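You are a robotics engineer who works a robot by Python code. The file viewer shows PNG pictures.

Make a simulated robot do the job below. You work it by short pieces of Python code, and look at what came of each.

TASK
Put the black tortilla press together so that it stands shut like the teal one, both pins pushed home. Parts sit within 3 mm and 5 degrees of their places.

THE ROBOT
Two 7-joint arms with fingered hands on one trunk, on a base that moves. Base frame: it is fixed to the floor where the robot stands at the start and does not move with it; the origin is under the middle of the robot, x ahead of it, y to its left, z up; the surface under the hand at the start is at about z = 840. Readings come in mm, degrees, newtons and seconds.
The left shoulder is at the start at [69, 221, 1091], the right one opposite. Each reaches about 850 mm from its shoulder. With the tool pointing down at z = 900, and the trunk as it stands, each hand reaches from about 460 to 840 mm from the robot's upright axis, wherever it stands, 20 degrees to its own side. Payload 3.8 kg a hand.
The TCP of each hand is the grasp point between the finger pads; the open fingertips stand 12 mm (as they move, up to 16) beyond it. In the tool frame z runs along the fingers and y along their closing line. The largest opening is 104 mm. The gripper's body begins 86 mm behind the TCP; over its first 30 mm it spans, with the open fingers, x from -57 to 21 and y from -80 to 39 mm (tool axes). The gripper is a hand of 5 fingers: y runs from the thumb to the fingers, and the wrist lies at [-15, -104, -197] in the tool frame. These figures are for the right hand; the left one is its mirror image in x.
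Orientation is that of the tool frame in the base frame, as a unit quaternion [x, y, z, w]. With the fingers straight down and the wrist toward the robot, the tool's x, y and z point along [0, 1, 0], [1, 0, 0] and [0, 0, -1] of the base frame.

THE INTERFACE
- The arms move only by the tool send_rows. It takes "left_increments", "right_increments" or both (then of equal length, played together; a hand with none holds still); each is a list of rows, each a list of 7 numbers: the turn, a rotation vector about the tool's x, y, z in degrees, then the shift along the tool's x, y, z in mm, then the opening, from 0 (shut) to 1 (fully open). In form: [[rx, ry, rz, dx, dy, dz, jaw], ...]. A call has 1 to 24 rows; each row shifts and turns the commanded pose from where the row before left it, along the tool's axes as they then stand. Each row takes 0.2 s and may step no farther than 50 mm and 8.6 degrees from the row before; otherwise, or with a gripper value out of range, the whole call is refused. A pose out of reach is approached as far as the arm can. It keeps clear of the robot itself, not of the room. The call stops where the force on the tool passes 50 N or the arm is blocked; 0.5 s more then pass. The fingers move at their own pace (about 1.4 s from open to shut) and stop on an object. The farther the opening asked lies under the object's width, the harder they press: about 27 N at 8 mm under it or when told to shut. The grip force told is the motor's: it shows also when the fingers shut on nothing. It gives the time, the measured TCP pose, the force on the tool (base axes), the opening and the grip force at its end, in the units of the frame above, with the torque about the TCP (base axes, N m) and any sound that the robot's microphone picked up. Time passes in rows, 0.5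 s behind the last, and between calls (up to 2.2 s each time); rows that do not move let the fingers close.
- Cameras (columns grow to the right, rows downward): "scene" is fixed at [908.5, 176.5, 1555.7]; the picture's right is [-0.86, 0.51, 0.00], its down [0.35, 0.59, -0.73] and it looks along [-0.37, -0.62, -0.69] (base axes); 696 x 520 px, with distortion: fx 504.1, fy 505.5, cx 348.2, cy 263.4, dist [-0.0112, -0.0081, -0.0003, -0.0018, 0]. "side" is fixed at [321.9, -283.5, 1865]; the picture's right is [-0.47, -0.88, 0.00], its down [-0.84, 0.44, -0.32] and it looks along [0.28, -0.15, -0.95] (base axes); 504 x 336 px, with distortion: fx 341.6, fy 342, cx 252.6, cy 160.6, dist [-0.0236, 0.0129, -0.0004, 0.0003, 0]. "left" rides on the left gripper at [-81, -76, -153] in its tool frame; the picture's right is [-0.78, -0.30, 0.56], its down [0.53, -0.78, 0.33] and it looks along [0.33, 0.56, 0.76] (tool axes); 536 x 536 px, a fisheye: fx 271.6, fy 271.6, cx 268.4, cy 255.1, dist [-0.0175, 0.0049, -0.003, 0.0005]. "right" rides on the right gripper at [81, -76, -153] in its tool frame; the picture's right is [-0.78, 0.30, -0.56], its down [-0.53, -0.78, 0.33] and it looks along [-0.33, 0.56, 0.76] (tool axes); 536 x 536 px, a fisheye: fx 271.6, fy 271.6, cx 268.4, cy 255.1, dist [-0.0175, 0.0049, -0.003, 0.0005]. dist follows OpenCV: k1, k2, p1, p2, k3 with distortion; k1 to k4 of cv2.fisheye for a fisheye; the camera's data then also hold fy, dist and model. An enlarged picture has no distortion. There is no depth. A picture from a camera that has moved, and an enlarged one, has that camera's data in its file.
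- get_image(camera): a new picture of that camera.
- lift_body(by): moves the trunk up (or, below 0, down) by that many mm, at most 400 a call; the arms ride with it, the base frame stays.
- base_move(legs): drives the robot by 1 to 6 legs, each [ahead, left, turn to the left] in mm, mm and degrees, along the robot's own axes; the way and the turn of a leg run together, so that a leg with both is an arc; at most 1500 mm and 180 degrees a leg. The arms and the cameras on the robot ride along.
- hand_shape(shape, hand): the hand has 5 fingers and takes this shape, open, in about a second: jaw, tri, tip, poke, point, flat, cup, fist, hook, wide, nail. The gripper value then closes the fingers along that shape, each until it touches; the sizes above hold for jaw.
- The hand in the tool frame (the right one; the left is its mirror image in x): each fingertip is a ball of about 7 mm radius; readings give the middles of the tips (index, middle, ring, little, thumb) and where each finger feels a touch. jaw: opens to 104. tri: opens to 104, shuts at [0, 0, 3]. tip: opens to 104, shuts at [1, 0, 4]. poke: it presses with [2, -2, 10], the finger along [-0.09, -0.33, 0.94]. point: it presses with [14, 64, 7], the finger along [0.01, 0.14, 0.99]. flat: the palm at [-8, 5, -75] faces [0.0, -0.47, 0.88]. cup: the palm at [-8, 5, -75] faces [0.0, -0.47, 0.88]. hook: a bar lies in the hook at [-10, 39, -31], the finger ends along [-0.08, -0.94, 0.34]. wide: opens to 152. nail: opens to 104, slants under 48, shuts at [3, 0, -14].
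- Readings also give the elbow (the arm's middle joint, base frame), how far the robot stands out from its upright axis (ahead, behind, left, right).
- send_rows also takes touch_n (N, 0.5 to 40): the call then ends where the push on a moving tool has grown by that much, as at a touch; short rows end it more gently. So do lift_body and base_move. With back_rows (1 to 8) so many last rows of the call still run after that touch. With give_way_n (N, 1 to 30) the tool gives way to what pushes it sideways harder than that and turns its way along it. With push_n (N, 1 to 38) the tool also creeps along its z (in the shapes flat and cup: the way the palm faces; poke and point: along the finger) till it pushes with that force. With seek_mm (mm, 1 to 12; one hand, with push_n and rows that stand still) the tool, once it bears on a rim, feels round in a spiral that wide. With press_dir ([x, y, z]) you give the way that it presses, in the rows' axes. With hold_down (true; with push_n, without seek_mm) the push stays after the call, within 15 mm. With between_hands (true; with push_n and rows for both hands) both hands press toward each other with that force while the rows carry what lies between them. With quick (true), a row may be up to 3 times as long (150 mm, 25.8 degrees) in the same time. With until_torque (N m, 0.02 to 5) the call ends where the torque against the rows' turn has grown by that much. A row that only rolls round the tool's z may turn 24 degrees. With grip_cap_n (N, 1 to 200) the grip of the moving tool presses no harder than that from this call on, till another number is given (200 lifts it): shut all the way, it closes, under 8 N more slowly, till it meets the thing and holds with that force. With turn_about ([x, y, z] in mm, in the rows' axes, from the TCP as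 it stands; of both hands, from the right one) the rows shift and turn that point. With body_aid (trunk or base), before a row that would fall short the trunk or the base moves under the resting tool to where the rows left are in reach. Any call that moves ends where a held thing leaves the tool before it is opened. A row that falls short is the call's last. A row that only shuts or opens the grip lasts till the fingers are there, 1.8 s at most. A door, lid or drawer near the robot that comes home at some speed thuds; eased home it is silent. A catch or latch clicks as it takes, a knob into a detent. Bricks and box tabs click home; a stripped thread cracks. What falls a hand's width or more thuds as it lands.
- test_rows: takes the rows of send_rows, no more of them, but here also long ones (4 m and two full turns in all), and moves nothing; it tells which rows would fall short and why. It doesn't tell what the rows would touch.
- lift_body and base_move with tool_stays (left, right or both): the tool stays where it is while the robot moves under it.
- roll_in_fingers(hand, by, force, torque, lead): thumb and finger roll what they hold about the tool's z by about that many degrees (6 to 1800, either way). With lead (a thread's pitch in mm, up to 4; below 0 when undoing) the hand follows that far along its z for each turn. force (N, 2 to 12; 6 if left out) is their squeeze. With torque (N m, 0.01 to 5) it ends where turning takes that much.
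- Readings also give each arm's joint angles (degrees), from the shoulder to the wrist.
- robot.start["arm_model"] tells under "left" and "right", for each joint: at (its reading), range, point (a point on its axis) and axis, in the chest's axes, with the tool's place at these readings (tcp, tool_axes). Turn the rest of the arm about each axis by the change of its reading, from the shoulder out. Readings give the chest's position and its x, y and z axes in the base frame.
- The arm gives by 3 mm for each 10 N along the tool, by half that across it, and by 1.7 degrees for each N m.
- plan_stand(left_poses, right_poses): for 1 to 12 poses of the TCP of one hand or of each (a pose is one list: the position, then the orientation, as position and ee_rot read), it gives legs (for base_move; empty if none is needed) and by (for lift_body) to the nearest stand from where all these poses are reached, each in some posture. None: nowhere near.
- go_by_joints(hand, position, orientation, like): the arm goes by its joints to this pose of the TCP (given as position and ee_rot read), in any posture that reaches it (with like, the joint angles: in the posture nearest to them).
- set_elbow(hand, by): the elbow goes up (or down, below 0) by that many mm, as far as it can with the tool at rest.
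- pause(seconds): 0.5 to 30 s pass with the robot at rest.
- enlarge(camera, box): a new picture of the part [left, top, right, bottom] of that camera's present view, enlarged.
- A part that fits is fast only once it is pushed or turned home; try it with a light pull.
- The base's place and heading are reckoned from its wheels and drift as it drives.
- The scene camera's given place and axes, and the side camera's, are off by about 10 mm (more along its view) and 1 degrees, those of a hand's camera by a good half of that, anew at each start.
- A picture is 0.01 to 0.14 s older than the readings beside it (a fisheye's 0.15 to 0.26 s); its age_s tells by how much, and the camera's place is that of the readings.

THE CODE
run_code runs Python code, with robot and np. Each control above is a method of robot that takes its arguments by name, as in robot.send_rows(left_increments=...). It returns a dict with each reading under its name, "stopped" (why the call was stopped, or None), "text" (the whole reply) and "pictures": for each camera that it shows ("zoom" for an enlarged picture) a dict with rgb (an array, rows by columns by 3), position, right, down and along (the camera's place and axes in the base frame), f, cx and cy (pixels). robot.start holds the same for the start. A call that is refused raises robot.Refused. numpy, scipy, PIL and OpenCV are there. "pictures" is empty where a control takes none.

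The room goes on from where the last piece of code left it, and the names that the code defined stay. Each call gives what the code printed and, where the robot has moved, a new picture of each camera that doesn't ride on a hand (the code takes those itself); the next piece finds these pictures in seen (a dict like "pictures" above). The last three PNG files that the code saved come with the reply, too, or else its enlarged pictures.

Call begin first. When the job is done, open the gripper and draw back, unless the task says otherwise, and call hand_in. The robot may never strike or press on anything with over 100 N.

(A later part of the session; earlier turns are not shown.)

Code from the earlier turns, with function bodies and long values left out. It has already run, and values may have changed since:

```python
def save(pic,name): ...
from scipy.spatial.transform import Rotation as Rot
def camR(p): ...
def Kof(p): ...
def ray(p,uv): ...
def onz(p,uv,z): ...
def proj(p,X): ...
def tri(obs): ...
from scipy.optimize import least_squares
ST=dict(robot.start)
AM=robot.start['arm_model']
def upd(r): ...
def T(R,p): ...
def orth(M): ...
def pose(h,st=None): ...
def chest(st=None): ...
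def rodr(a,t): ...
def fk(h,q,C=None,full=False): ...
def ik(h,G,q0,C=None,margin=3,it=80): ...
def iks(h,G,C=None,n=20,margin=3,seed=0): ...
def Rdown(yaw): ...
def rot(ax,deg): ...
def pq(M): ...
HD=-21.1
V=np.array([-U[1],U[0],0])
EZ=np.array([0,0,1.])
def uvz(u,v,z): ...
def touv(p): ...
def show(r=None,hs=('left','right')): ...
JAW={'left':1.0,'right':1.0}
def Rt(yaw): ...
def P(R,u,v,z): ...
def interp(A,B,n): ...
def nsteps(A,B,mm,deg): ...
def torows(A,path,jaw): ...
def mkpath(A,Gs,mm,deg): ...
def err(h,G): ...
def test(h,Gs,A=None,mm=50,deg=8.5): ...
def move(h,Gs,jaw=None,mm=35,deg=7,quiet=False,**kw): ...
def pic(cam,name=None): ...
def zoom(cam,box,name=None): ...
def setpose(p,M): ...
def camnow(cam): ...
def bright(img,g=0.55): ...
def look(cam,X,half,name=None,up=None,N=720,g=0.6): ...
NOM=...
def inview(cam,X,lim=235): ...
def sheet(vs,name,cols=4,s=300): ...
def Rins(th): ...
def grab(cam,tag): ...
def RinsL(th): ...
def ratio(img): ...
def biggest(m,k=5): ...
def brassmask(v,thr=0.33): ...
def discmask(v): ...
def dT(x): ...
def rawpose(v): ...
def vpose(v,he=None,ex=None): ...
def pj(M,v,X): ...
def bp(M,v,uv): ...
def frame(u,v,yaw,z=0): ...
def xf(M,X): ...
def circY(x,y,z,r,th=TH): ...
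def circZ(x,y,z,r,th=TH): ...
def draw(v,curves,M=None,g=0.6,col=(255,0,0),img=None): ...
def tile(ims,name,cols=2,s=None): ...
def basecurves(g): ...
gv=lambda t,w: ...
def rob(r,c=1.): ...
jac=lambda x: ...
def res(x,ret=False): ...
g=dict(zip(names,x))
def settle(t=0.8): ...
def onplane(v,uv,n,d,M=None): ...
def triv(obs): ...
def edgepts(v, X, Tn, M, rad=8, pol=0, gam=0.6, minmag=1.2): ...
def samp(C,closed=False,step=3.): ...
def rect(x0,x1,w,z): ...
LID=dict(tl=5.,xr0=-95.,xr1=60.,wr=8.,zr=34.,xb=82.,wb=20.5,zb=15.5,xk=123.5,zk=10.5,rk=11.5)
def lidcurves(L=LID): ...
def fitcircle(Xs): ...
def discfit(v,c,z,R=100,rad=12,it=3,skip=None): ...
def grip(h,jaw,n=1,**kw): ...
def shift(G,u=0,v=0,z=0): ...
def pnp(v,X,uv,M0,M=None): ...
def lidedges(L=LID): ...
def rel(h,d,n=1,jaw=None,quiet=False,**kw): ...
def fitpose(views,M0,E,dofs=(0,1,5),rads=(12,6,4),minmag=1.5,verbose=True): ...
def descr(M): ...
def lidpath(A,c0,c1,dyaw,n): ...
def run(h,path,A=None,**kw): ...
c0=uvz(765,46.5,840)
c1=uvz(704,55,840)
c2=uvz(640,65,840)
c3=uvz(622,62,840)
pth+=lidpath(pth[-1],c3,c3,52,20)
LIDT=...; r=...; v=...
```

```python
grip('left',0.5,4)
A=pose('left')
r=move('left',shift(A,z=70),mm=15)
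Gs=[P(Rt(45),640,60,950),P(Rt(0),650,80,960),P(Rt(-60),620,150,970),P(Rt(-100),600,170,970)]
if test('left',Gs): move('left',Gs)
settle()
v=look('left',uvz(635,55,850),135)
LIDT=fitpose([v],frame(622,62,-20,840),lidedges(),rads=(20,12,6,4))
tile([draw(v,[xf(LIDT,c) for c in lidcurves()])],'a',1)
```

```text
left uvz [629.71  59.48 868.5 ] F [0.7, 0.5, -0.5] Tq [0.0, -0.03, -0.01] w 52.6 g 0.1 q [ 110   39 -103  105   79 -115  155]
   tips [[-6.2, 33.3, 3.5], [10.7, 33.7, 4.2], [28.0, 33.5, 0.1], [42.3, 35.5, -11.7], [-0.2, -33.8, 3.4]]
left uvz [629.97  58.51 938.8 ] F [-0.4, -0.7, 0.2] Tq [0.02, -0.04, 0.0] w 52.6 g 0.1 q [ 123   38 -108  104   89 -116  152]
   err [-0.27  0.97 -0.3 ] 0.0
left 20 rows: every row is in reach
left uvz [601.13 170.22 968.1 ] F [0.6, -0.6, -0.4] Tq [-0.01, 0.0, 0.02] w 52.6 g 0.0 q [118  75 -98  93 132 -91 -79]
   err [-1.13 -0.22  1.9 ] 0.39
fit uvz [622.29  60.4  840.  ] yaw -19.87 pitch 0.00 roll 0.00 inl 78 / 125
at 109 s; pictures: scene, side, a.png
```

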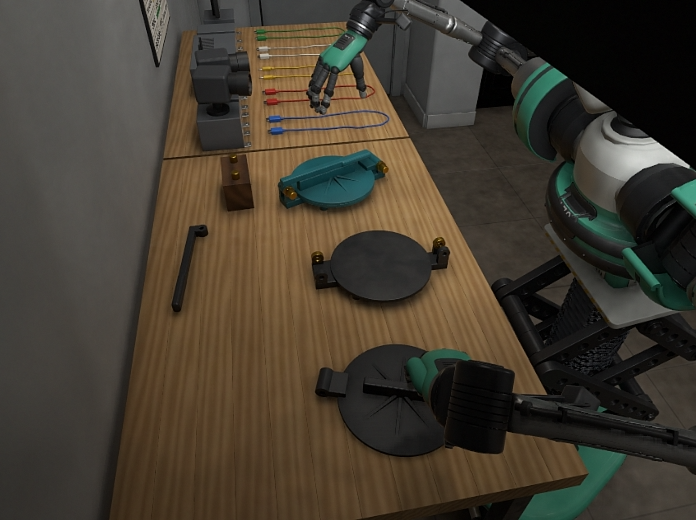

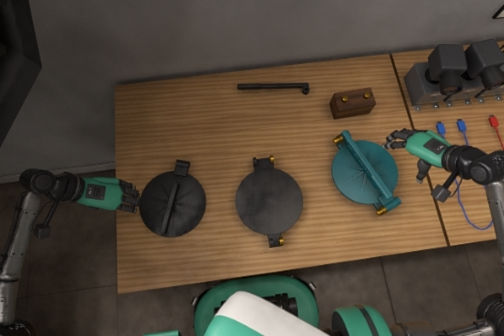

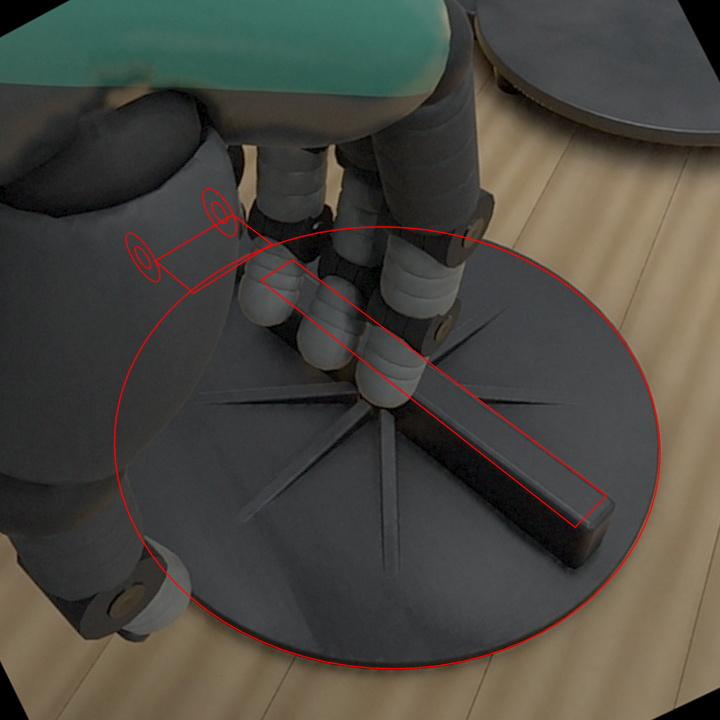

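```python
def handR(h,tilt=0):
    # in the lid frame; tilt>0 leans the wrist toward +X
    R=Rdown(90 if h=='right' else -90); return rot([0,1,0],tilt)@R
def twoG(M,xf_=44,xn_=-42,far='right',tf=8,tn=-8,z=26):
    near='left' if far=='right' else 'right'
    return {far:M@T(handR(far,tf),[xf_,0,z]),near:M@T(handR(near,tn),[xn_,0,z])}
BASET=frame(592.7,-225.9,0.4,860)
mir=lambda q:np.array(q)*[1,1,-1,1,1,1,-1]
print(AM['left']['axis'],ST['right_joint angles'])
for dv in(0,60):
  C=chest();C[:3,3]+=V*dv
  for far in('right','left'):
    for nm,M in(('pick',LIDT),('place',BASET)):
        G=twoG(M,far=far)
        for h in('left','right'):
            s=iks(h,G[h],C,n=10)
            print(dv,far,nm,h,[(a,b.astype(int).tolist()) for a,b,c in s[:2]])
```

```text
[[0.0, -1.0, 0.0001], [-0.2095, 0.0001, 0.9778], [-0.9771, -0.0382, -0.2093], [0.1986, -0.517, -0.8326], [0.1267, 0.8559, -0.5013], [-0.6218, -0.3252, -0.7125], [-0.7534, -0.0002, 0.6576]] [-13.2, 88.4, 49.6, 103.0, 104.9, -78.6, -15.7]
0 right pick left [(35.0, [109, 73, -103, 109, 126, -69, -86]), (17.0, [-49, 110, 51, 109, -46, 63, 89])]
0 right pick right []
0 right place left [(28.0, [120, 29, -109, 116, 96, -37, -6])]
0 right place right [(5.0, [-55, 142, 56, 93, -33, 54, 119]), (4.0, [-52, 143, 52, 93, 150, -53, -63])]
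0 left pick left [(30.0, [107, 45, -104, 74, 134, -84, -84]), (5.0, [-61, 139, 56, 74, -32, 79, 90])]
0 left pick right [(11.0, [88, 1, -83, 91, -122, 64, -161]), (11.0, [90, 1, -84, 91, -121, 63, -161])]
0 left place left [(36.0, [110, 21, -103, 83, 128, -54, -38])]
0 left place right [(17.0, [-36, 129, 43, 127, 125, -31, -46]), (17.0, [-41, 126, 48, 127, -61, 35, 138])]
60 right pick left [(32.0, [109, 66, -103, 112, 124, -63, -78]), (16.0, [-50, 118, 52, 112, -45, 56, 96])]
60 right pick right []
60 right place left [(36.0, [120, 17, -109, 108, 96, -35, -1])]
60 right place right [(13.0, [-53, 134, 54, 93, -34, 59, 114]), (11.0, [-49, 136, 47, 93, 152, -57, -69])]
60 left pick left [(30.0, [106, 39, -103, 75, 134, -80, -78])]
60 left pick right [(9.0, [86, 12, -81, 102, -122, 65, -163]), (3.0, [75, 9, -71, 102, -129, 74, -169])]
60 left place left [(33.0, [109, 10, -103, 74, 128, -53, -35])]
60 left place right [(17.0, [-30, 118, 35, 127, 128, -39, -57]), (17.0, [-41, 113, 47, 127, -60, 44, 128])]
at 109 s; pictures: none, as the robot has not moved
```

```python
SEEDS=[[92,23,-53,61,95,-92,-52],[110,30,-100,100,110,-50,-30],[70,50,-50,100,80,-60,30],[-20,110,45,100,100,-60,0],[40,60,-10,110,90,-70,0],[60,20,-30,110,60,-90,60]]
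def iks(h,G,C=None,n=4,margin=3,seed=0):
    rng=np.random.default_rng(seed); lo,hi=np.array(AM[h]['range']).T; out=[]
    for q0 in [ST[h+'_joint angles']]+SEEDS+[rng.uniform(lo,hi) for i in range(n)]:
        q,e=ik(h,G,q0,C,margin,50)
        if e<3e-3: out.append((round(float(np.minimum(q-lo,hi-q).min()),0),q.round(0),fk(h,q,C,True)[1][3].round(0)))
    out.sort(key=lambda t:-t[0]); return out
for dv in(0,60):
  C=chest();C[:3,3]+=V*dv
  for far in('right','left'):
    for nm,M in(('pick',LIDT),('place',BASET)):
        G=twoG(M,far=far)
        for h in('right',):
            s=iks(h,G[h],C,n=0)
            print(dv,far,nm,h,[(a,b.astype(int).tolist(),touv(c).round().tolist()) for a,b,c in s[:3]])
```

```text
0 right pick right [(24.0, [105, 1, -101, 67, 111, -45, -9], [503.0, -348.0, 1106.0]), (23.0, [83, 0, -69, 67, 77, -65, -7], [490.0, -340.0, 1010.0]), (22.0, [82, -1, -68, 67, 76, -66, -8], [489.0, -339.0, 1007.0])]
0 right place right [(39.0, [105, 44, -97, 93, 125, -65, -49], [439.0, -553.0, 1104.0]), (31.0, [74, 38, -55, 93, 99, -84, -40], [434.0, -533.0, 996.0]), (29.0, [72, 37, -53, 93, 98, -86, -40], [433.0, -528.0, 989.0])]
0 left pick right [(23.0, [82, 0, -77, 91, 53, -69, 15], [488.0, -339.0, 1003.0]), (23.0, [84, 0, -79, 91, 54, -68, 16], [490.0, -342.0, 1009.0]), (20.0, [119, -3, -111, 91, 82, -38, 31], [490.0, -326.0, 1172.0])]
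0 left place right [(17.0, [-36, 129, 43, 127, 125, -31, -46], [371.0, -585.0, 1211.0]), (17.0, [63, 55, -51, 127, 88, -71, -31], [366.0, -596.0, 993.0]), (17.0, [113, 62, -104, 127, 105, -48, -34], [371.0, -612.0, 1119.0])]
60 right pick right [(36.0, [106, 13, -102, 78, 111, -44, -10], [501.0, -346.0, 1112.0]), (33.0, [80, 10, -66, 78, 77, -68, -8], [486.0, -334.0, 995.0]), (33.0, [80, 10, -67, 78, 78, -67, -8], [486.0, -335.0, 999.0])]
60 right place right [(38.0, [105, 52, -97, 93, 126, -69, -55], [412.0, -522.0, 1102.0]), (28.0, [72, 45, -52, 93, 103, -87, -46], [410.0, -502.0, 999.0]), (27.0, [70, 45, -50, 93, 102, -88, -46], [410.0, -499.0, 994.0])]
60 left pick right [(34.0, [80, 11, -75, 102, 54, -70, 14], [484.0, -336.0, 992.0]), (34.0, [81, 11, -76, 102, 55, -69, 14], [486.0, -338.0, 997.0]), (31.0, [121, 8, -112, 102, 78, -37, 32], [491.0, -325.0, 1178.0])]
60 left place right [(17.0, [-30, 118, 35, 127, 128, -39, -57], [327.0, -560.0, 1191.0]), (17.0, [58, 66, -44, 127, 97, -69, -41], [321.0, -568.0, 1015.0]), (17.0, [112, 72, -103, 127, 110, -52, -46], [324.0, -579.0, 1108.0])]
at 109 s; pictures: none, as the robot has not moved
```

```python
def jpath(h,q1,n=9):
    q0=np.array(ST[h+'_joint angles'])
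    for s in np.linspace(0,1,n):
        M,Pp,A=fk(h,q0+(np.array(q1)-q0)*s,None,True); print('  tcp',touv(M[:3,3]).round(),'elbow',touv(Pp[3]).round(),'wrist',touv(Pp[5]).round(),'cam',touv(xf(M,NOM[h][:3,3])).round())
def goj(h,G,like=None):
    a=pq(G); kw=dict(hand=h,position=a[:3],orientation=a[3:])
    if like is not None: kw['like']=[float(x) for x in like]
    r=upd(robot.go_by_joints(**kw)); show(r,(h,)); print('   err',*err(h,G)); return r
G=P(Rt(70),620,-330,1040)
q,e=ik('right',G,[100,55,-85,90,120,-70,-45]);print(q,e);jpath('right',q)
```

```text
[113.84  65.6  -80.45 106.65 117.61 -74.9  -26.54] 3.502478036862592e-05
  tcp [ 613. -559. 1040.] elbow [ 232. -661. 1099.] wrist [ 529. -625. 1236.] cam [ 507. -527. 1192.]
  tcp [ 612. -548. 1029.] elbow [ 232. -661. 1084.] wrist [ 530. -629. 1221.] cam [ 504. -530. 1183.]
  tcp [ 615. -526. 1021.] elbow [ 240. -660. 1069.] wrist [ 537. -623. 1207.] cam [ 505. -524. 1175.]
  tcp [ 621. -494. 1017.] elbow [ 256. -657. 1058.] wrist [ 550. -607. 1197.] cam [ 510. -509. 1169.]
  tcp [ 627. -455. 1018.] elbow [ 277. -652. 1054.] wrist [ 566. -580. 1194.] cam [ 516. -486. 1168.]
  tcp [ 630. -414. 1023.] elbow [ 301. -646. 1059.] wrist [ 582. -545. 1198.] cam [ 521. -458. 1172.]
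  tcp [ 629. -376. 1030.] elbow [ 323. -639. 1074.] wrist [ 593. -506. 1209.] cam [ 523. -427. 1178.]
  tcp [ 625. -347. 1035.] elbow [ 342. -631. 1098.] wrist [ 598. -467. 1222.] cam [ 522. -398. 1186.]
  tcp [ 620. -330. 1040.] elbow [ 352. -623. 1130.] wrist [ 598. -433. 1237.] cam [ 518. -374. 1193.]
at 109 s; pictures: none, as the robot has not moved
```

```python
goj('right',G,q); grip('right',0.42,3); settle()
g.update(Re=11.9,t=10.)
def baseedges(g,side):
    # outer faces of the eyes seen from side (-1: from the right), and the disc's rim
    E=[samp(circZ(0,0,g['zt'],100),True,6)]
    for k in 'fn':
        yo=abs(g['y'+k])
        for y in((-yo,yo-10) if side<0 else (yo,-yo+10)):
            E.append(samp(circY(g['x'+k],y,g['z'+k],11.8,np.linspace(-.3,np.pi+.3,20)),False,2))
            E.append(samp(circY(g['x'+k],y,g['z'+k],5.2,np.linspace(0,2*np.pi,17)),False,2))
        for y in((yo,-yo+10) if side<0 else (-yo,yo-10)):
            E.append(samp(circY(g['x'+k],y,g['z'+k],11.8,np.linspace(.5,np.pi-.5,12)),False,2))
    X=np.vstack([e[0] for e in E]);X[:,2]-=g['zt']
    return X,np.vstack([e[1] for e in E])
def bcurves(M):
    B=frame(g['u'],g['v'],g['yaw'],g['zt']); return [xf(M@np.linalg.inv(B),c) for c in basecurves(g)]
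G=P(Rt(70),560,-300,980);move('right',G);settle()
vs=[look('right',uvz(592,-226,865),140),look('right',uvz(470,-226,880),45)]
G=P(Rins(50),680,-330,970)
if test('right',G): move('right',G);settle();vs+=[look('right',uvz(716,-226,870),55),look('right',uvz(592,-226,865),140)]
BASET=fitpose(vs,BASET,baseedges(g,-1),dofs=(0,1,2,5),rads=(20,12,6,4))
tile([draw(v,bcurves(BASET)) for v in vs],'a',2,520)
```

```text
right uvz [ 620.24 -328.22 1038.9 ] F [0.6, 0.7, 0.8] Tq [-0.02, -0.02, 0.05] w 104.1 g 0.0 q [108  65 -74 107 116 -76 -26]
   err [-0.24 -1.78  1.1 ] 0.14
right uvz [ 620.15 -328.26 1039.1 ] F [0.6, -0.7, 0.1] Tq [0.02, 0.02, 0.01] w 43.5 g 0.1 q [108  65 -74 107 116 -76 -26]
   tips [[6.2, 29.0, 4.1], [-11.1, 29.2, 4.2], [-26.4, 29.7, 0.1], [-41.8, 31.2, -12.4], [-0.1, -28.7, 3.0]]
right uvz [ 560.87 -300.75  979.4 ] F [-0.5, 1.1, -0.1] Tq [0.0, -0.02, -0.02] w 43.5 g 0.1 q [102  73 -76 125 110 -67 -19]
   err [-0.87  0.75  0.6 ] 0.18
right 10 rows: every row is in reach
right uvz [ 680.   -331.96  971.9 ] F [0.9, -0.5, -0.1] Tq [0.01, 0.0, -0.01] w 43.5 g 0.2 q [100  78 -85 116  94 -41  51]
   err [ 0.    1.96 -1.9 ] 0.12
fit uvz [ 593.45 -223.61  854.75] yaw 0.71 pitch 0.00 roll 0.00 inl 269 / 485
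at 121 s; pictures: scene, side, a.png
```

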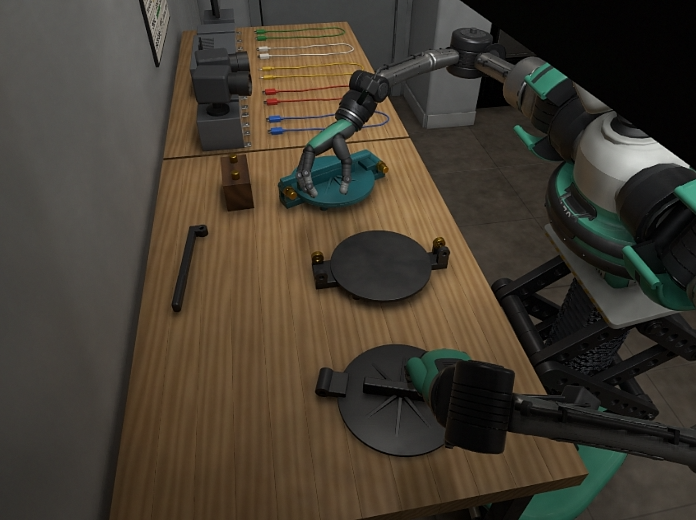

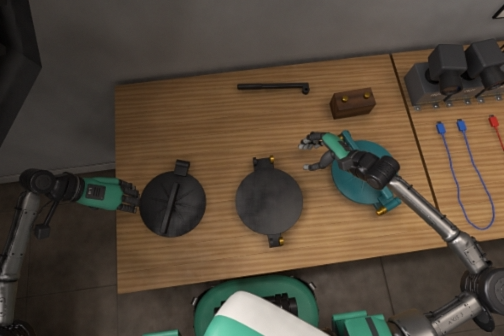

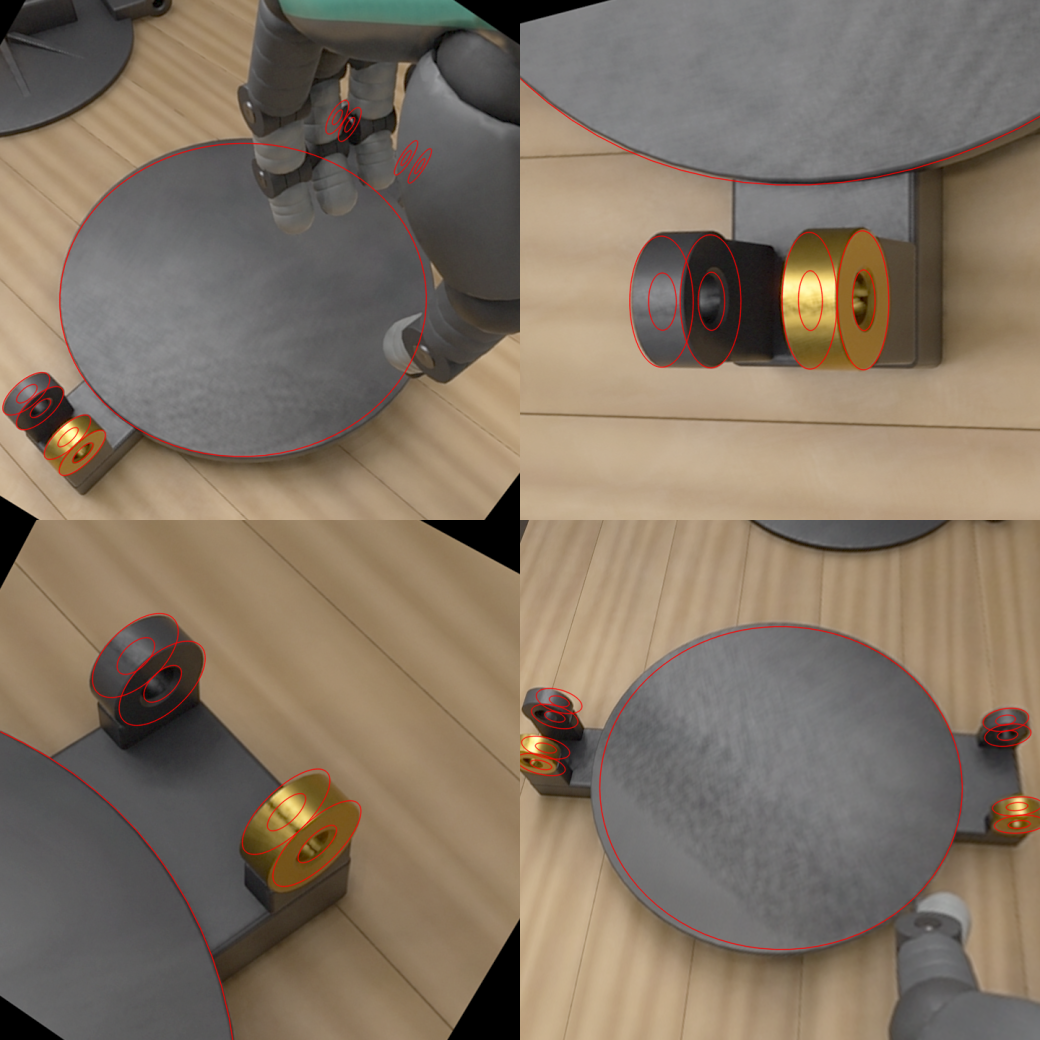

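```python
E=baseedges(g,-1)
def relook(vv,B0):
    M=fitpose(vv,B0,E,dofs=(0,1,5),rads=(25,14,8,4))
    return fitpose(vv,M,E,dofs=(0,1,2,5),rads=(6,4))
Ma=relook(vs[:2],frame(593,-226,.4,860.5));Mb=relook(vs[2:],frame(591,-226,.4,860.5))
tile([draw(v,bcurves(M)) for v,M in zip(vs,(Ma,Ma,Mb,Mb))],'a',2,520)
for v in (vs[0],vs[2]):
    Ee=np.linalg.inv(NOM['right'])@np.linalg.inv(v['tcp'])@rawpose(v);print(Ee[:3,3],np.degrees(Rot.from_matrix(Ee[:3,:3]).as_rotvec()))
print(touv(fk('right',ST['right_joint angles'])[:3,3]),touv(ST['right_position']),ST['chest position'],ST['chest axes'])
```

```text
fit uvz [ 593.34 -226.07  860.5 ] yaw 0.74 pitch 0.00 roll 0.00 inl 147 / 246
fit uvz [ 593.25 -226.61  861.71] yaw 0.72 pitch 0.00 roll 0.00 inl 148 / 235
fit uvz [ 590.61 -226.41  860.5 ] yaw 0.42 pitch 0.00 roll 0.00 inl 165 / 286
fit uvz [ 590.77 -226.12  859.58] yaw 0.49 pitch 0.00 roll 0.00 inl 167 / 302
[ 0.14  1.78 -0.54] [ 0.04  0.08 -0.  ]
[ 0.57 -1.17 -0.48] [-0.01  0.13  0.  ]
[ 679.81 -330.99  971.03] [ 677.86 -331.71  969.5 ] [108.1, -200.1, 1101.7] [[0.9119, -0.3567, -0.2028], [0.3643, 0.9313, 0.0], [0.1888, -0.0739, 0.9792]]
at 121 s; pictures: a.png
```

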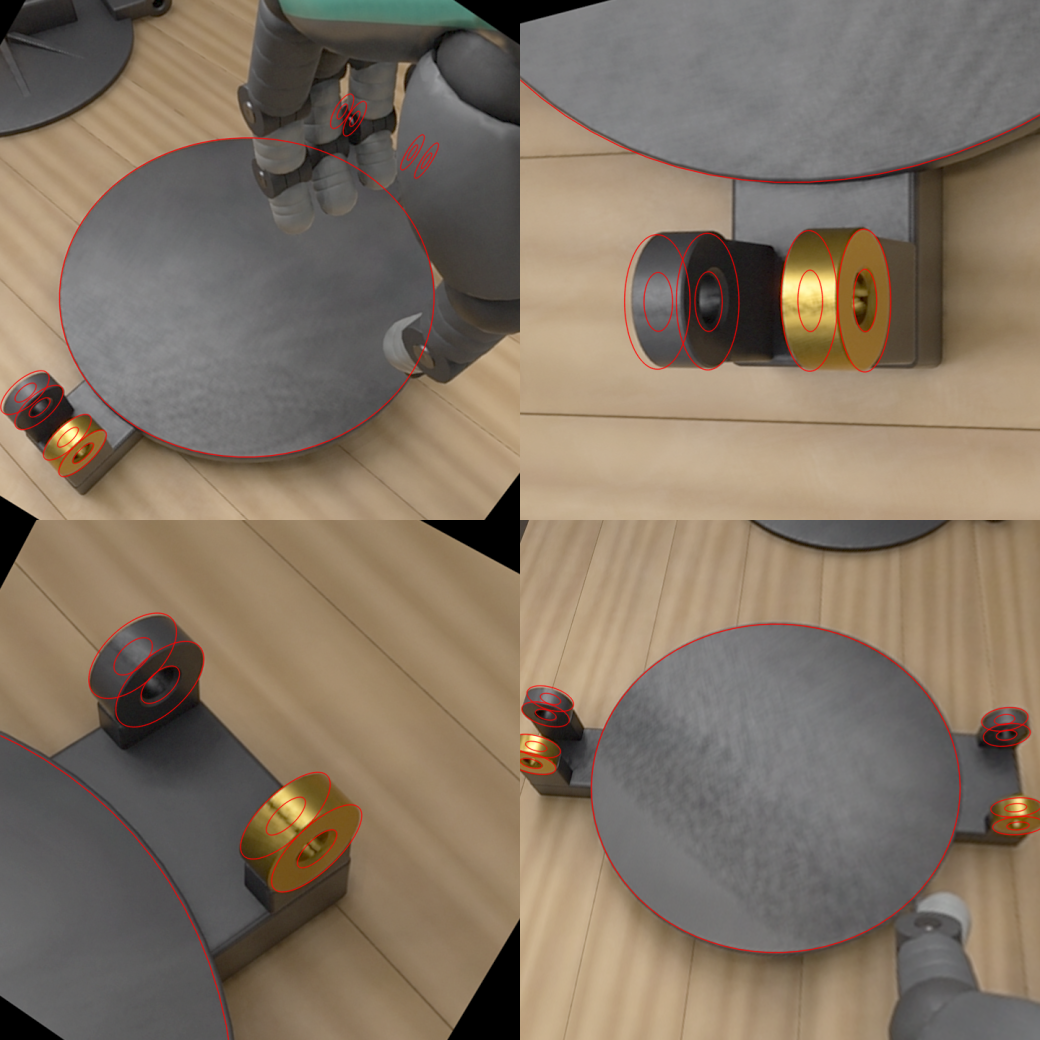

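```python
BASET=frame(592,-226.3,0.55,860.4);g['yn']=-19.2
def rows2(Gl,Gr,mm=30,deg=6,n=None,A=None):
    A=A or {h:pose(h) for h in('left','right')};G={'left':Gl,'right':Gr}
    n=n or max(nsteps(A[h],G[h],mm,deg) for h in G)
    return {h+'_increments':torows(A[h],interp(A[h],G[h],n),JAW[h]) for h in G}
def test2(rw):
    r=robot.test_rows(**rw);print(r['text'][:600].split('\nleft fingertips')[0]);return 'every row is in reach' in r['text']
def send2(rw,**kw):
    r=upd(robot.send_rows(**rw,**kw));show(r);return r
JAW['left']=JAW['right']=0.36
G=twoG(LIDT,41,-42)
up=lambda M,z:shift(M,z=z)
r=move('left',up(shift(G['left'],v=60),110))
Gr0=up(shift(G['right'],v=-130),110)
if test('right',Gr0): move('right',Gr0)
test2(rows2(up(G['left'],60),up(G['right'],60)))
for xn,tt in[(-42,0),(-35,10),(-30,12),(-20,12),(0,0)]:
    H=twoG(LIDT,41,xn,tf=tt,tn=-tt);print(xn,tt,end=' ');test2(rows2(H['left'],H['right']))
```

```text
left uvz [582.71 134.6  976.7 ] F [-0.9, 0.3, 0.2] Tq [0.0, 0.01, 0.0] w 40.1 g 4.6 q [121  77 -98 103 132 -87 -85]
   err [ 0.08  0.07 -0.7 ] 0.13
right 9 rows: every row is in reach
right uvz [663.07 -82.53 977.4 ] F [-0.7, -0.6, 0.1] Tq [0.01, 0.0, -0.02] w 38.1 g 0.1 q [105  25 -82  86 105 -64  -8]
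   err [-2.22 -1.01 -1.4 ] 0.24
every row is in reach
-42 0 every row is in reach
-35 10 every row is in reach
-30 12 every row is in reach
-20 12 every row is in reach
0 0 every row is in reach
at 125 s; pictures: scene, side
```

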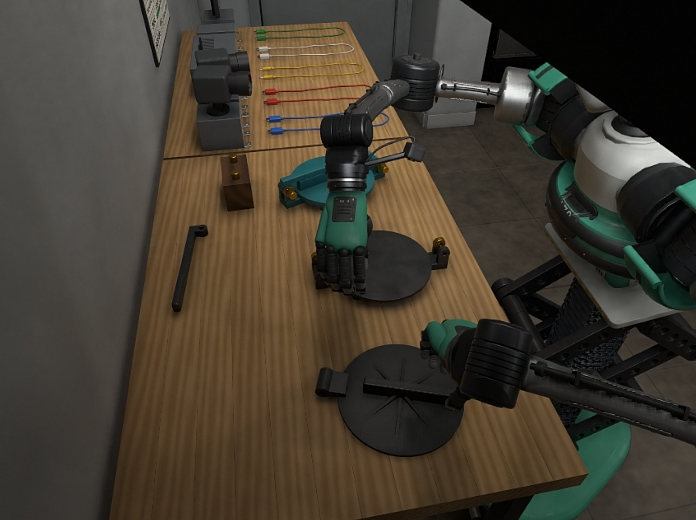

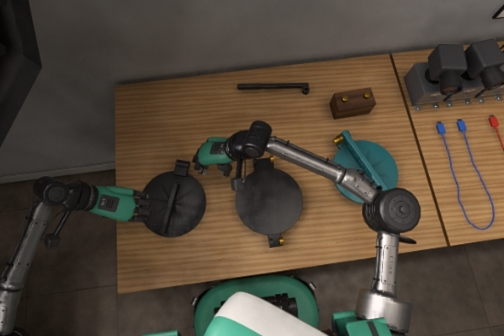

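```python
def rawpose(v):
    z=v['raw']; M=T(camR(z),z['position'])
    if 'tcp' in v and v['cam'] in NOM:
        M2=v['tcp']@NOM[v['cam']]
        M[:3,3]=(M[:3,3]+(v['tcp'][:3,3]+M[:3,:3]@NOM[v['cam']][:3,:3].T@NOM[v['cam']][:3,3]))/2
    return M
settle()
LID.update(xr0=-90.5,xr1=58.5,tl=6.5)
vs=[look('right',xf(LIDT,[15,0,10]),135),look('left',xf(LIDT,[15,0,10]),135)]
for v in vs: M=fitpose([v],LIDT,lidedges(),rads=(12,6,4))
LIDT=fitpose(vs,LIDT,lidedges(),rads=(12,6,4))
tile([draw(v,[xf(LIDT,c) for c in lidcurves()]) for v in vs],'a',2)
```

```text
fit uvz [623.93  57.46 840.  ] yaw -17.73 pitch 0.00 roll 0.00 inl 113 / 185
fit uvz [621.37  60.92 840.  ] yaw -19.22 pitch 0.00 roll 0.00 inl 88 / 134
fit uvz [622.42  59.06 840.  ] yaw -18.64 pitch 0.00 roll 0.00 inl 177 / 302
at 125 s; pictures: scene, side, a.png
```

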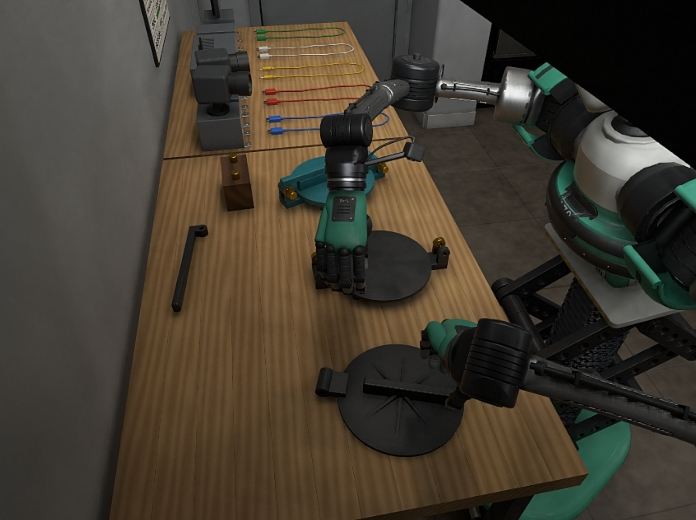

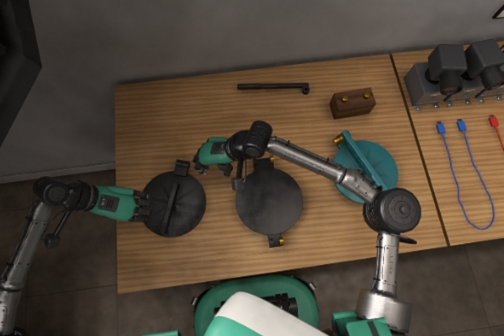

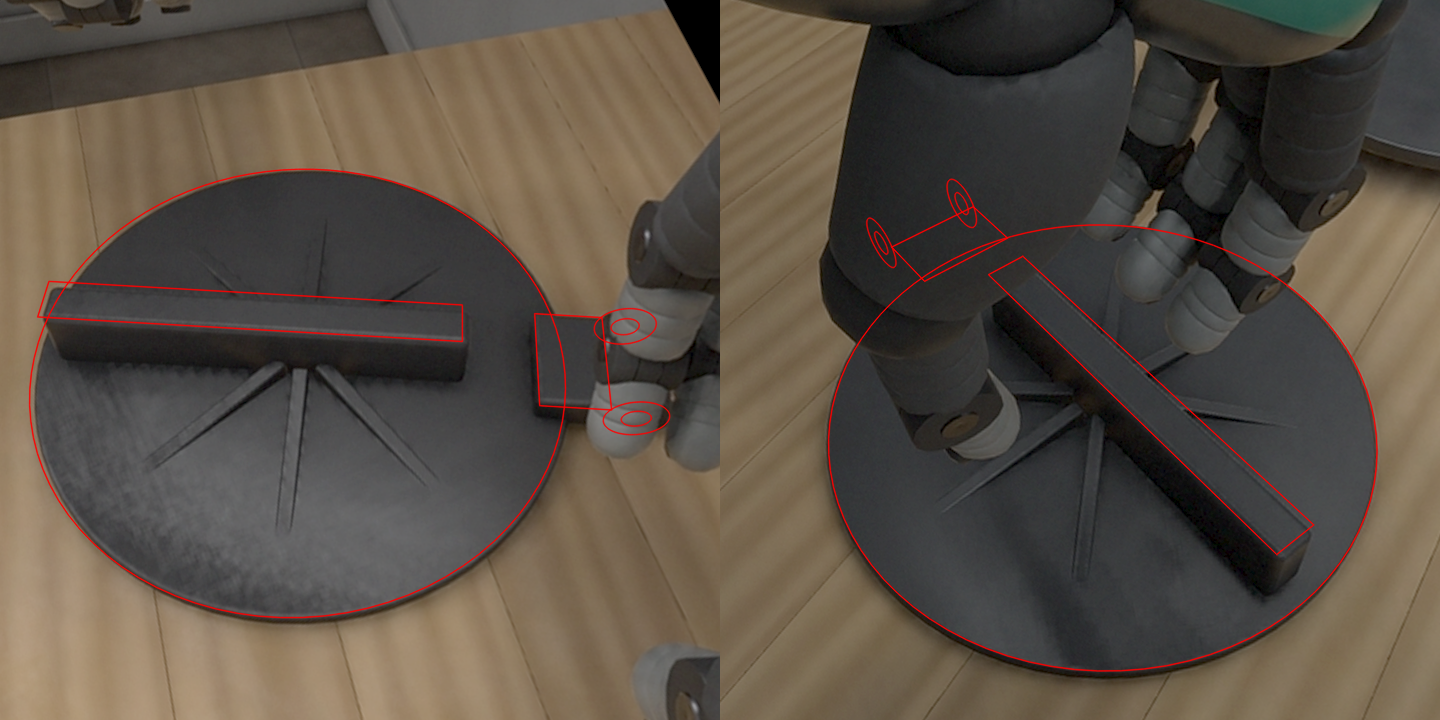

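```python
G=twoG(LIDT,41,-42)
move('left',up(G['left'],45),mm=20)
move('right',shift(up(G['right'],45),u=25,v=-8),mm=20)
r=move('right',up(G['right'],45),mm=5,touch_n=3)
settle()
v1=look('left',xf(LIDT,[0,0,70]),90);v2=look('right',xf(LIDT,[0,0,70]),90);v3=look('scene',xf(LIDT,[0,0,110]),160)
tile([bright(v['rgb']) for v in(v1,v2,v3)],'a',3,480)
```

```text
left uvz [580.2   73.61 911.9 ] F [0.1, -0.2, -0.1] Tq [0.0, 0.0, 0.0] w 36.8 g 0.0 q [ 113   74 -101  110  127  -73  -81]
   err [ 2.42 -1.13 -0.9 ] 0.33
right uvz [685.78  37.49 912.1 ] F [0.5, -0.7, -0.4] Tq [0.02, 0.02, -0.04] w 38.1 g 0.0 q [100   0 -86  61 103 -58 -13]
   err [ 0.49  0.46 -1.1 ] 0.29
right uvz [660.92  45.8  910.3 ] F [-0.2, 0.7, 0.3] Tq [-0.02, -0.03, -0.02] w 38.1 g 0.0 q [102   2 -88  67 102 -56  -7]
   err [0.35 0.15 0.7 ] 0.43
at 131 s; pictures: scene, side, a.png
```

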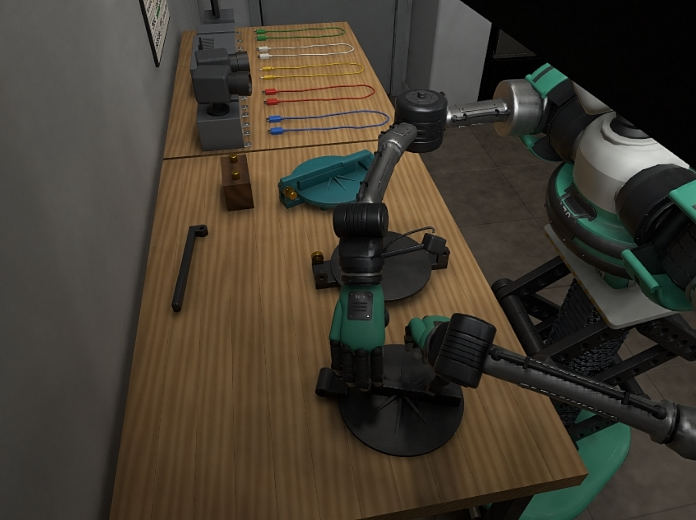

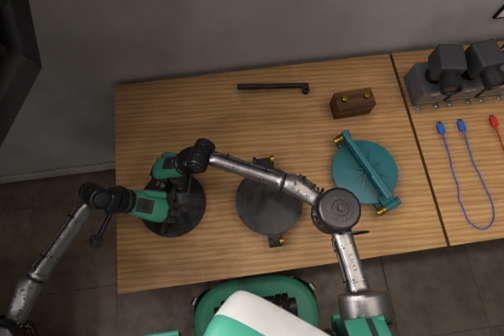

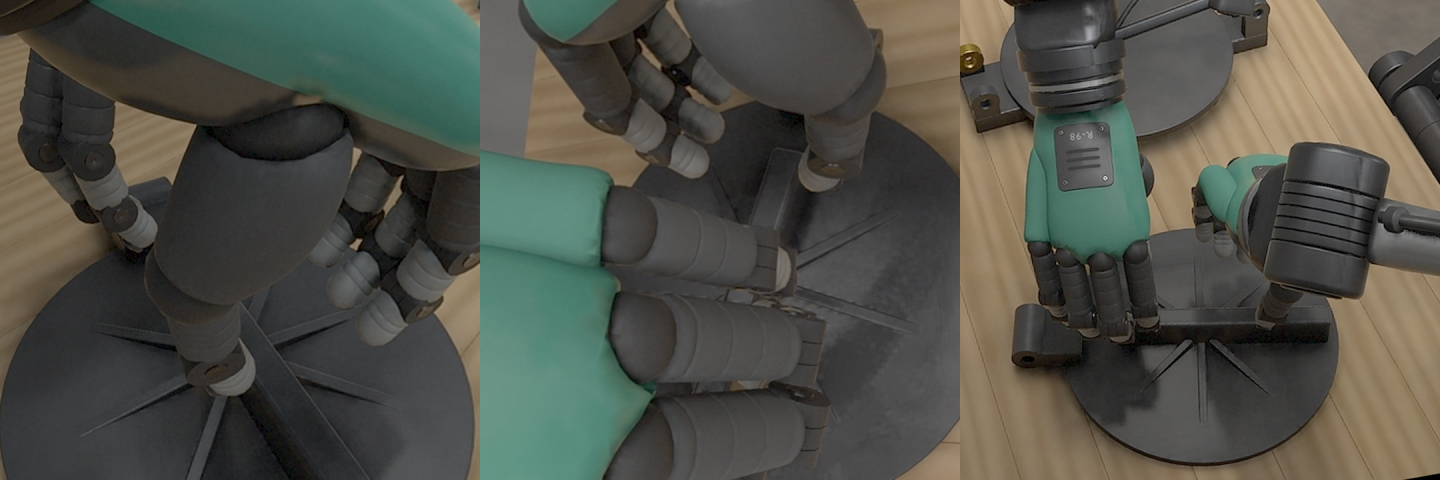

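```python
G=twoG(LIDT,40,-36,z=25.5)
send2(rows2(up(G['left'],18),up(G['right'],18),mm=8))
r=send2(rows2(G['left'],G['right'],mm=3),touch_n=4)
if not r['stopped']:
    JAW['left']=JAW['right']=0.0
    r=send2({h+'_increments':[[0,0,0,0,0,0,0.]]*4 for h in('left','right')})
    r=settle();show(r)
    v1=look('left',xf(LIDT,[-20,0,20]),110);v2=look('right',xf(LIDT,[30,0,20]),80);v3=look('scene',xf(LIDT,[0,0,50]),150)
    tile([bright(v['rgb']) for v in(v1,v2,v3)],'a',3,480)
```

```text
left uvz [589.52  70.02 882.5 ] F [-0.2, -0.8, 0.0] Tq [0.0, 0.01, -0.04] w 36.8 g 0.1 q [ 113   72 -105  108  127  -69  -84]
right uvz [659.11  46.07 884.5 ] F [-0.5, 0.5, 0.9] Tq [-0.01, -0.03, -0.01] w 38.1 g 0.1 q [ 99   2 -89  68 100 -54  -8]
left uvz [589.12  69.65 864.8 ] F [-0.2, 1.0, -0.9] Tq [0.01, -0.03, 0.01] w 36.8 g 0.1 q [ 111   72 -106  108  126  -68  -84]
right uvz [661.27  47.12 863.9 ] F [0.3, -0.2, -0.4] Tq [-0.02, 0.0, -0.01] w 38.1 g 0.1 q [ 97   2 -90  67  98 -52  -8]
left uvz [589.6   68.98 865.7 ] F [0.1, -1.4, -0.3] Tq [0.0, 0.02, -0.09] w 7.4 g 26.7 q [ 111   72 -106  108  126  -68  -84]
right uvz [661.35  46.93 864.7 ] F [-2.5, -0.2, -0.3] Tq [0.06, -0.03, 0.09] w 9.6 g 27.4 q [ 97   2 -90  67  98 -52  -8]
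left_touch [[-10.4, 7.0, 4.1], [10.9, 7.2, 4.2], [27.4, 6.2, 0.9], None, [-1.5, -9.2, 3.3]]
right_touch [[5.5, 8.7, 4.0], [-11.0, 9.5, 3.7], None, None, [0.3, -7.2, 1.7]]
left uvz [589.34  69.09 865.7 ] F [0.3, -1.7, -0.4] Tq [0.03, 0.0, -0.1] w 7.5 g 27.2 q [ 111   72 -106  108  126  -68  -84]
right uvz [661.31  47.02 864.6 ] F [-2.8, -0.2, 0.6] Tq [-0.01, -0.05, 0.03] w 9.6 g 27.1 q [ 97   2 -90  67  98 -52  -8]
left_touch [[-8.4, 6.8, 4.3], [9.8, 7.8, 3.8], [26.4, 7.4, 0.5], None, [-0.3, -8.5, 3.0]]
right_touch [[4.3, 8.5, 4.2], [-10.5, 9.4, 3.2], None, None, [0.3, -7.0, 1.4]]
at 138 s; pictures: scene, side, a.png
```

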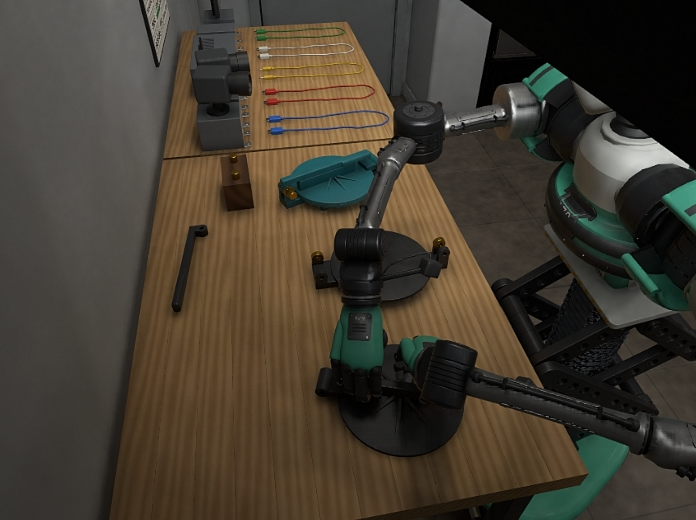

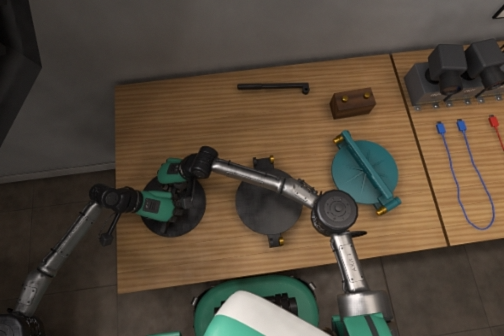

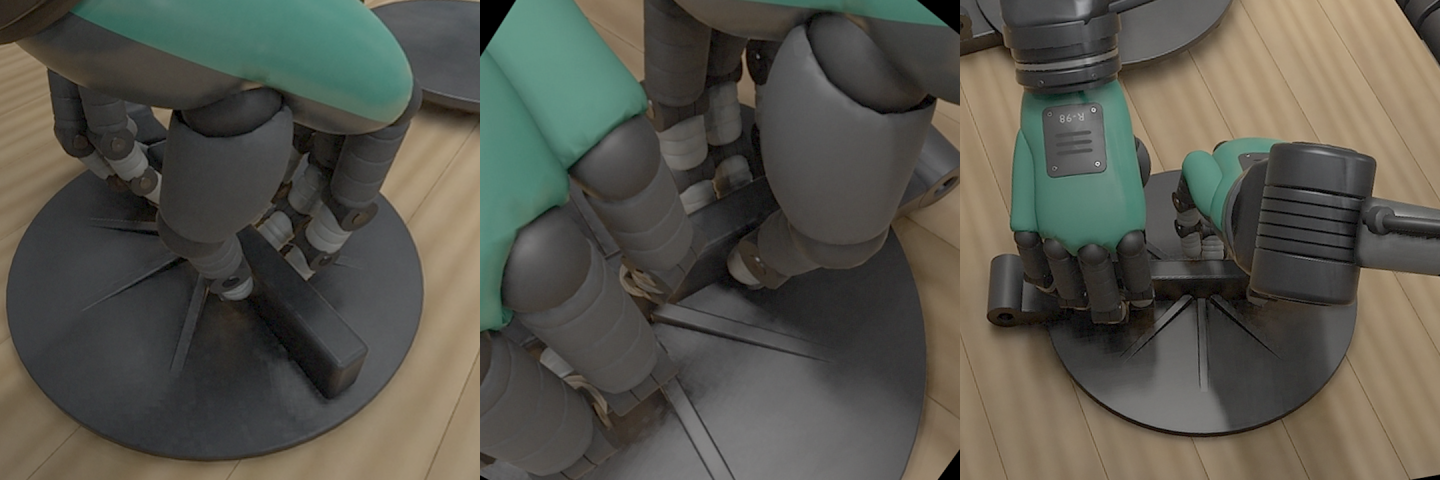

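```python
CMD={h:pose(h) for h in('left','right')}   # tracked commanded poses
CMD0={h:CMD[h].copy() for h in CMD}
def carry(Ds,**kw):
    # Ds: list of world transforms applied to the present commanded poses
    rw={h+'_increments':torows(CMD[h],[Dk@CMD[h] for Dk in Ds],JAW[h]) for h in CMD}
    r=send2(rw,**kw)
    if not r['stopped']:
        for h in CMD: CMD[h]=Ds[-1]@CMD[h]
    return r
def Dm(d=(0,0,0),yaw=0,c=np.zeros(3),n=1,ease=False):
    out=[]
    for i in range(1,n+1):
        s=i/n
        if ease: s=(1-np.cos(np.pi*s))/2
        R=rot(EZ,yaw*s); out.append(T(R,c-R@c+uvz(*d)*s))
    return out
tp0={h:pose(h) for h in CMD}
vL0=look('left',xf(pose('left'),[-15,0,15]),110);vR0=look('right',xf(pose('right'),[-10,0,10]),90)
carry(Dm((0,0,10),n=8));r=settle(1.0);show(r)
vL1=look('left',xf(pose('left'),[-15,0,15]),110);vR1=look('right',xf(pose('right'),[-10,0,10]),90)
tile([bright(v['rgb']) for v in(vL0,vL1,vR0,vR1)],'a',2,520)
```

```text
left uvz [589.78  70.44 869.9 ] F [-2.4, -2.0, -8.1] Tq [0.02, 0.09, -0.17] w 7.4 g 27.2 q [ 111   72 -105  108  127  -69  -84]
right uvz [662.96  48.3  870.6 ] F [2.3, 0.0, -9.6] Tq [0.0, -0.03, 0.01] w 8.3 g 27.5 q [ 98   2 -89  67  98 -53  -8]
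left_touch [[-3.2, 6.4, 4.4], [9.3, 7.3, 4.3], [27.0, 6.5, 0.0], None, [-1.8, -9.3, 2.9]]
right_touch [[6.6, 8.7, 3.1], [-11.2, 10.3, 4.3], None, None, [-1.0, -6.0, 2.1]]
left uvz [593.28  70.83 871.4 ] F [0.5, -3.5, -8.2] Tq [-0.04, 0.04, -0.17] w 7.4 g 27.3 q [ 111   72 -105  108  127  -68  -84]
right uvz [663.56  47.03 868.9 ] F [-0.8, 3.2, -10.1] Tq [0.05, -0.01, 0.04] w 9.7 g 27.2 q [ 97   2 -89  67  98 -53  -8]
left_touch [[-4.3, 7.0, 3.7], [12.2, 7.4, 4.4], [26.1, 6.5, -0.2], None, [-2.1, -9.3, 2.3]]
right_touch [[0.2, 8.3, 2.8], [-9.5, 9.4, 4.2], None, None, [-2.8, -7.0, 2.1]]
at 141 s; pictures: scene, side, a.png
```

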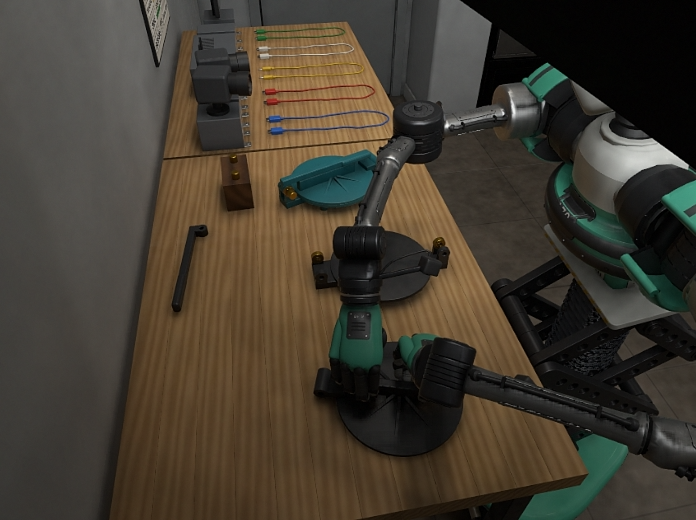

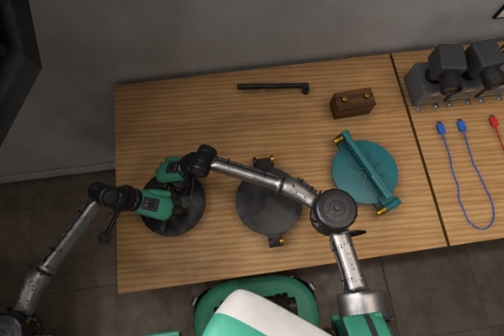

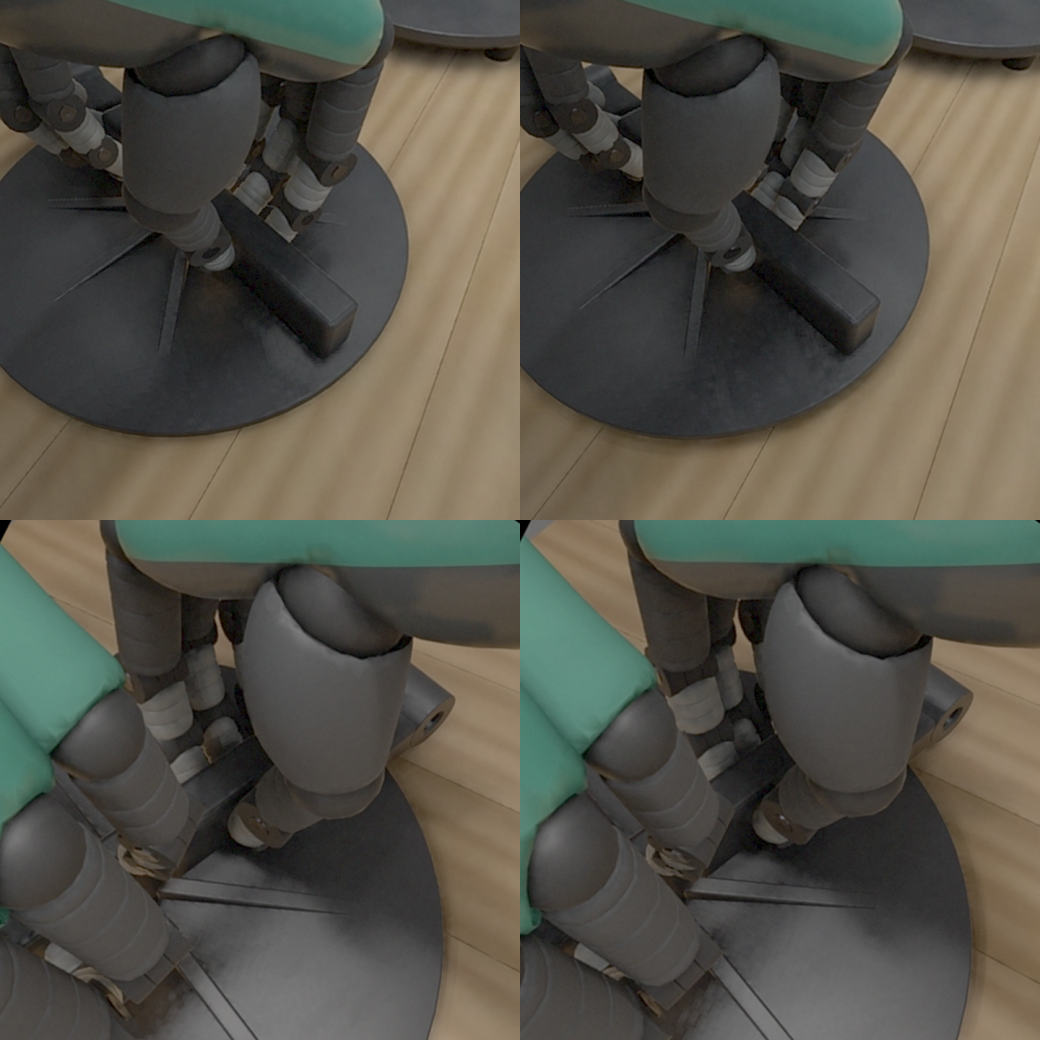

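```python
cL=LIDT[:3,3].copy()
Ds=Dm((0,0,12),n=4,ease=True)
Ds+=[Dk@Ds[-1] for Dk in Dm((-30.4,-30,0),yaw=19.15,c=cL,n=12,ease=True)]
Dall=Ds+[Dk@Ds[-1] for Dk in Dm((0,-255,30),n=7)]
if test2({h+'_increments':torows(CMD[h],[Dk@CMD[h] for Dk in Dall],JAW[h]) for h in CMD}):
    r=carry(Ds);r=settle(0.6);show(r)
    vL2=look('left',xf(pose('left'),[-15,0,15]),110);vR2=look('right',xf(pose('right'),[-10,0,10]),90)
    tile([bright(v['rgb']) for v in(vL1,vL2,vR1,vR2)],'a',2,520)
```

```text
every row is in reach
left uvz [558.54  28.91 886.  ] F [-2.8, 0.7, -8.3] Tq [-0.07, 0.07, -0.03] w 6.2 g 27.3 q [ 113   78 -104  125  114  -56  -53]
right uvz [636.67  30.33 884.2 ] F [3.0, -0.4, -10.1] Tq [0.09, -0.02, -0.02] w 8.6 g 26.6 q [ 95   3 -83  66 106 -64 -30]
left_touch [[-6.6, 6.4, 5.1], [10.8, 7.3, 3.8], [28.1, 7.0, -0.3], None, [0.7, -9.0, 2.6]]
right_touch [[7.0, 8.5, 4.1], [-12.5, 8.5, 4.2], None, None, [-0.3, -7.9, 2.3]]
left uvz [558.41  28.97 886.  ] F [-2.1, 1.0, -9.7] Tq [-0.05, 0.08, -0.01] w 6.1 g 27.3 q [ 113   78 -104  126  114  -56  -53]
right uvz [636.67  30.33 884.2 ] F [4.2, -0.7, -9.7] Tq [0.07, 0.02, 0.05] w 8.4 g 26.4 q [ 95   2 -83  66 106 -64 -30]
left_touch [[-6.8, 6.7, 5.4], [11.4, 7.0, 4.6], [27.8, 6.6, -0.2], None, [1.5, -9.4, 2.9]]
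right_touch [[7.4, 7.8, 3.5], [-12.5, 8.6, 3.7], None, None, [-0.5, -7.1, 1.1]]
at 145 s; pictures: scene, side, a.png
```

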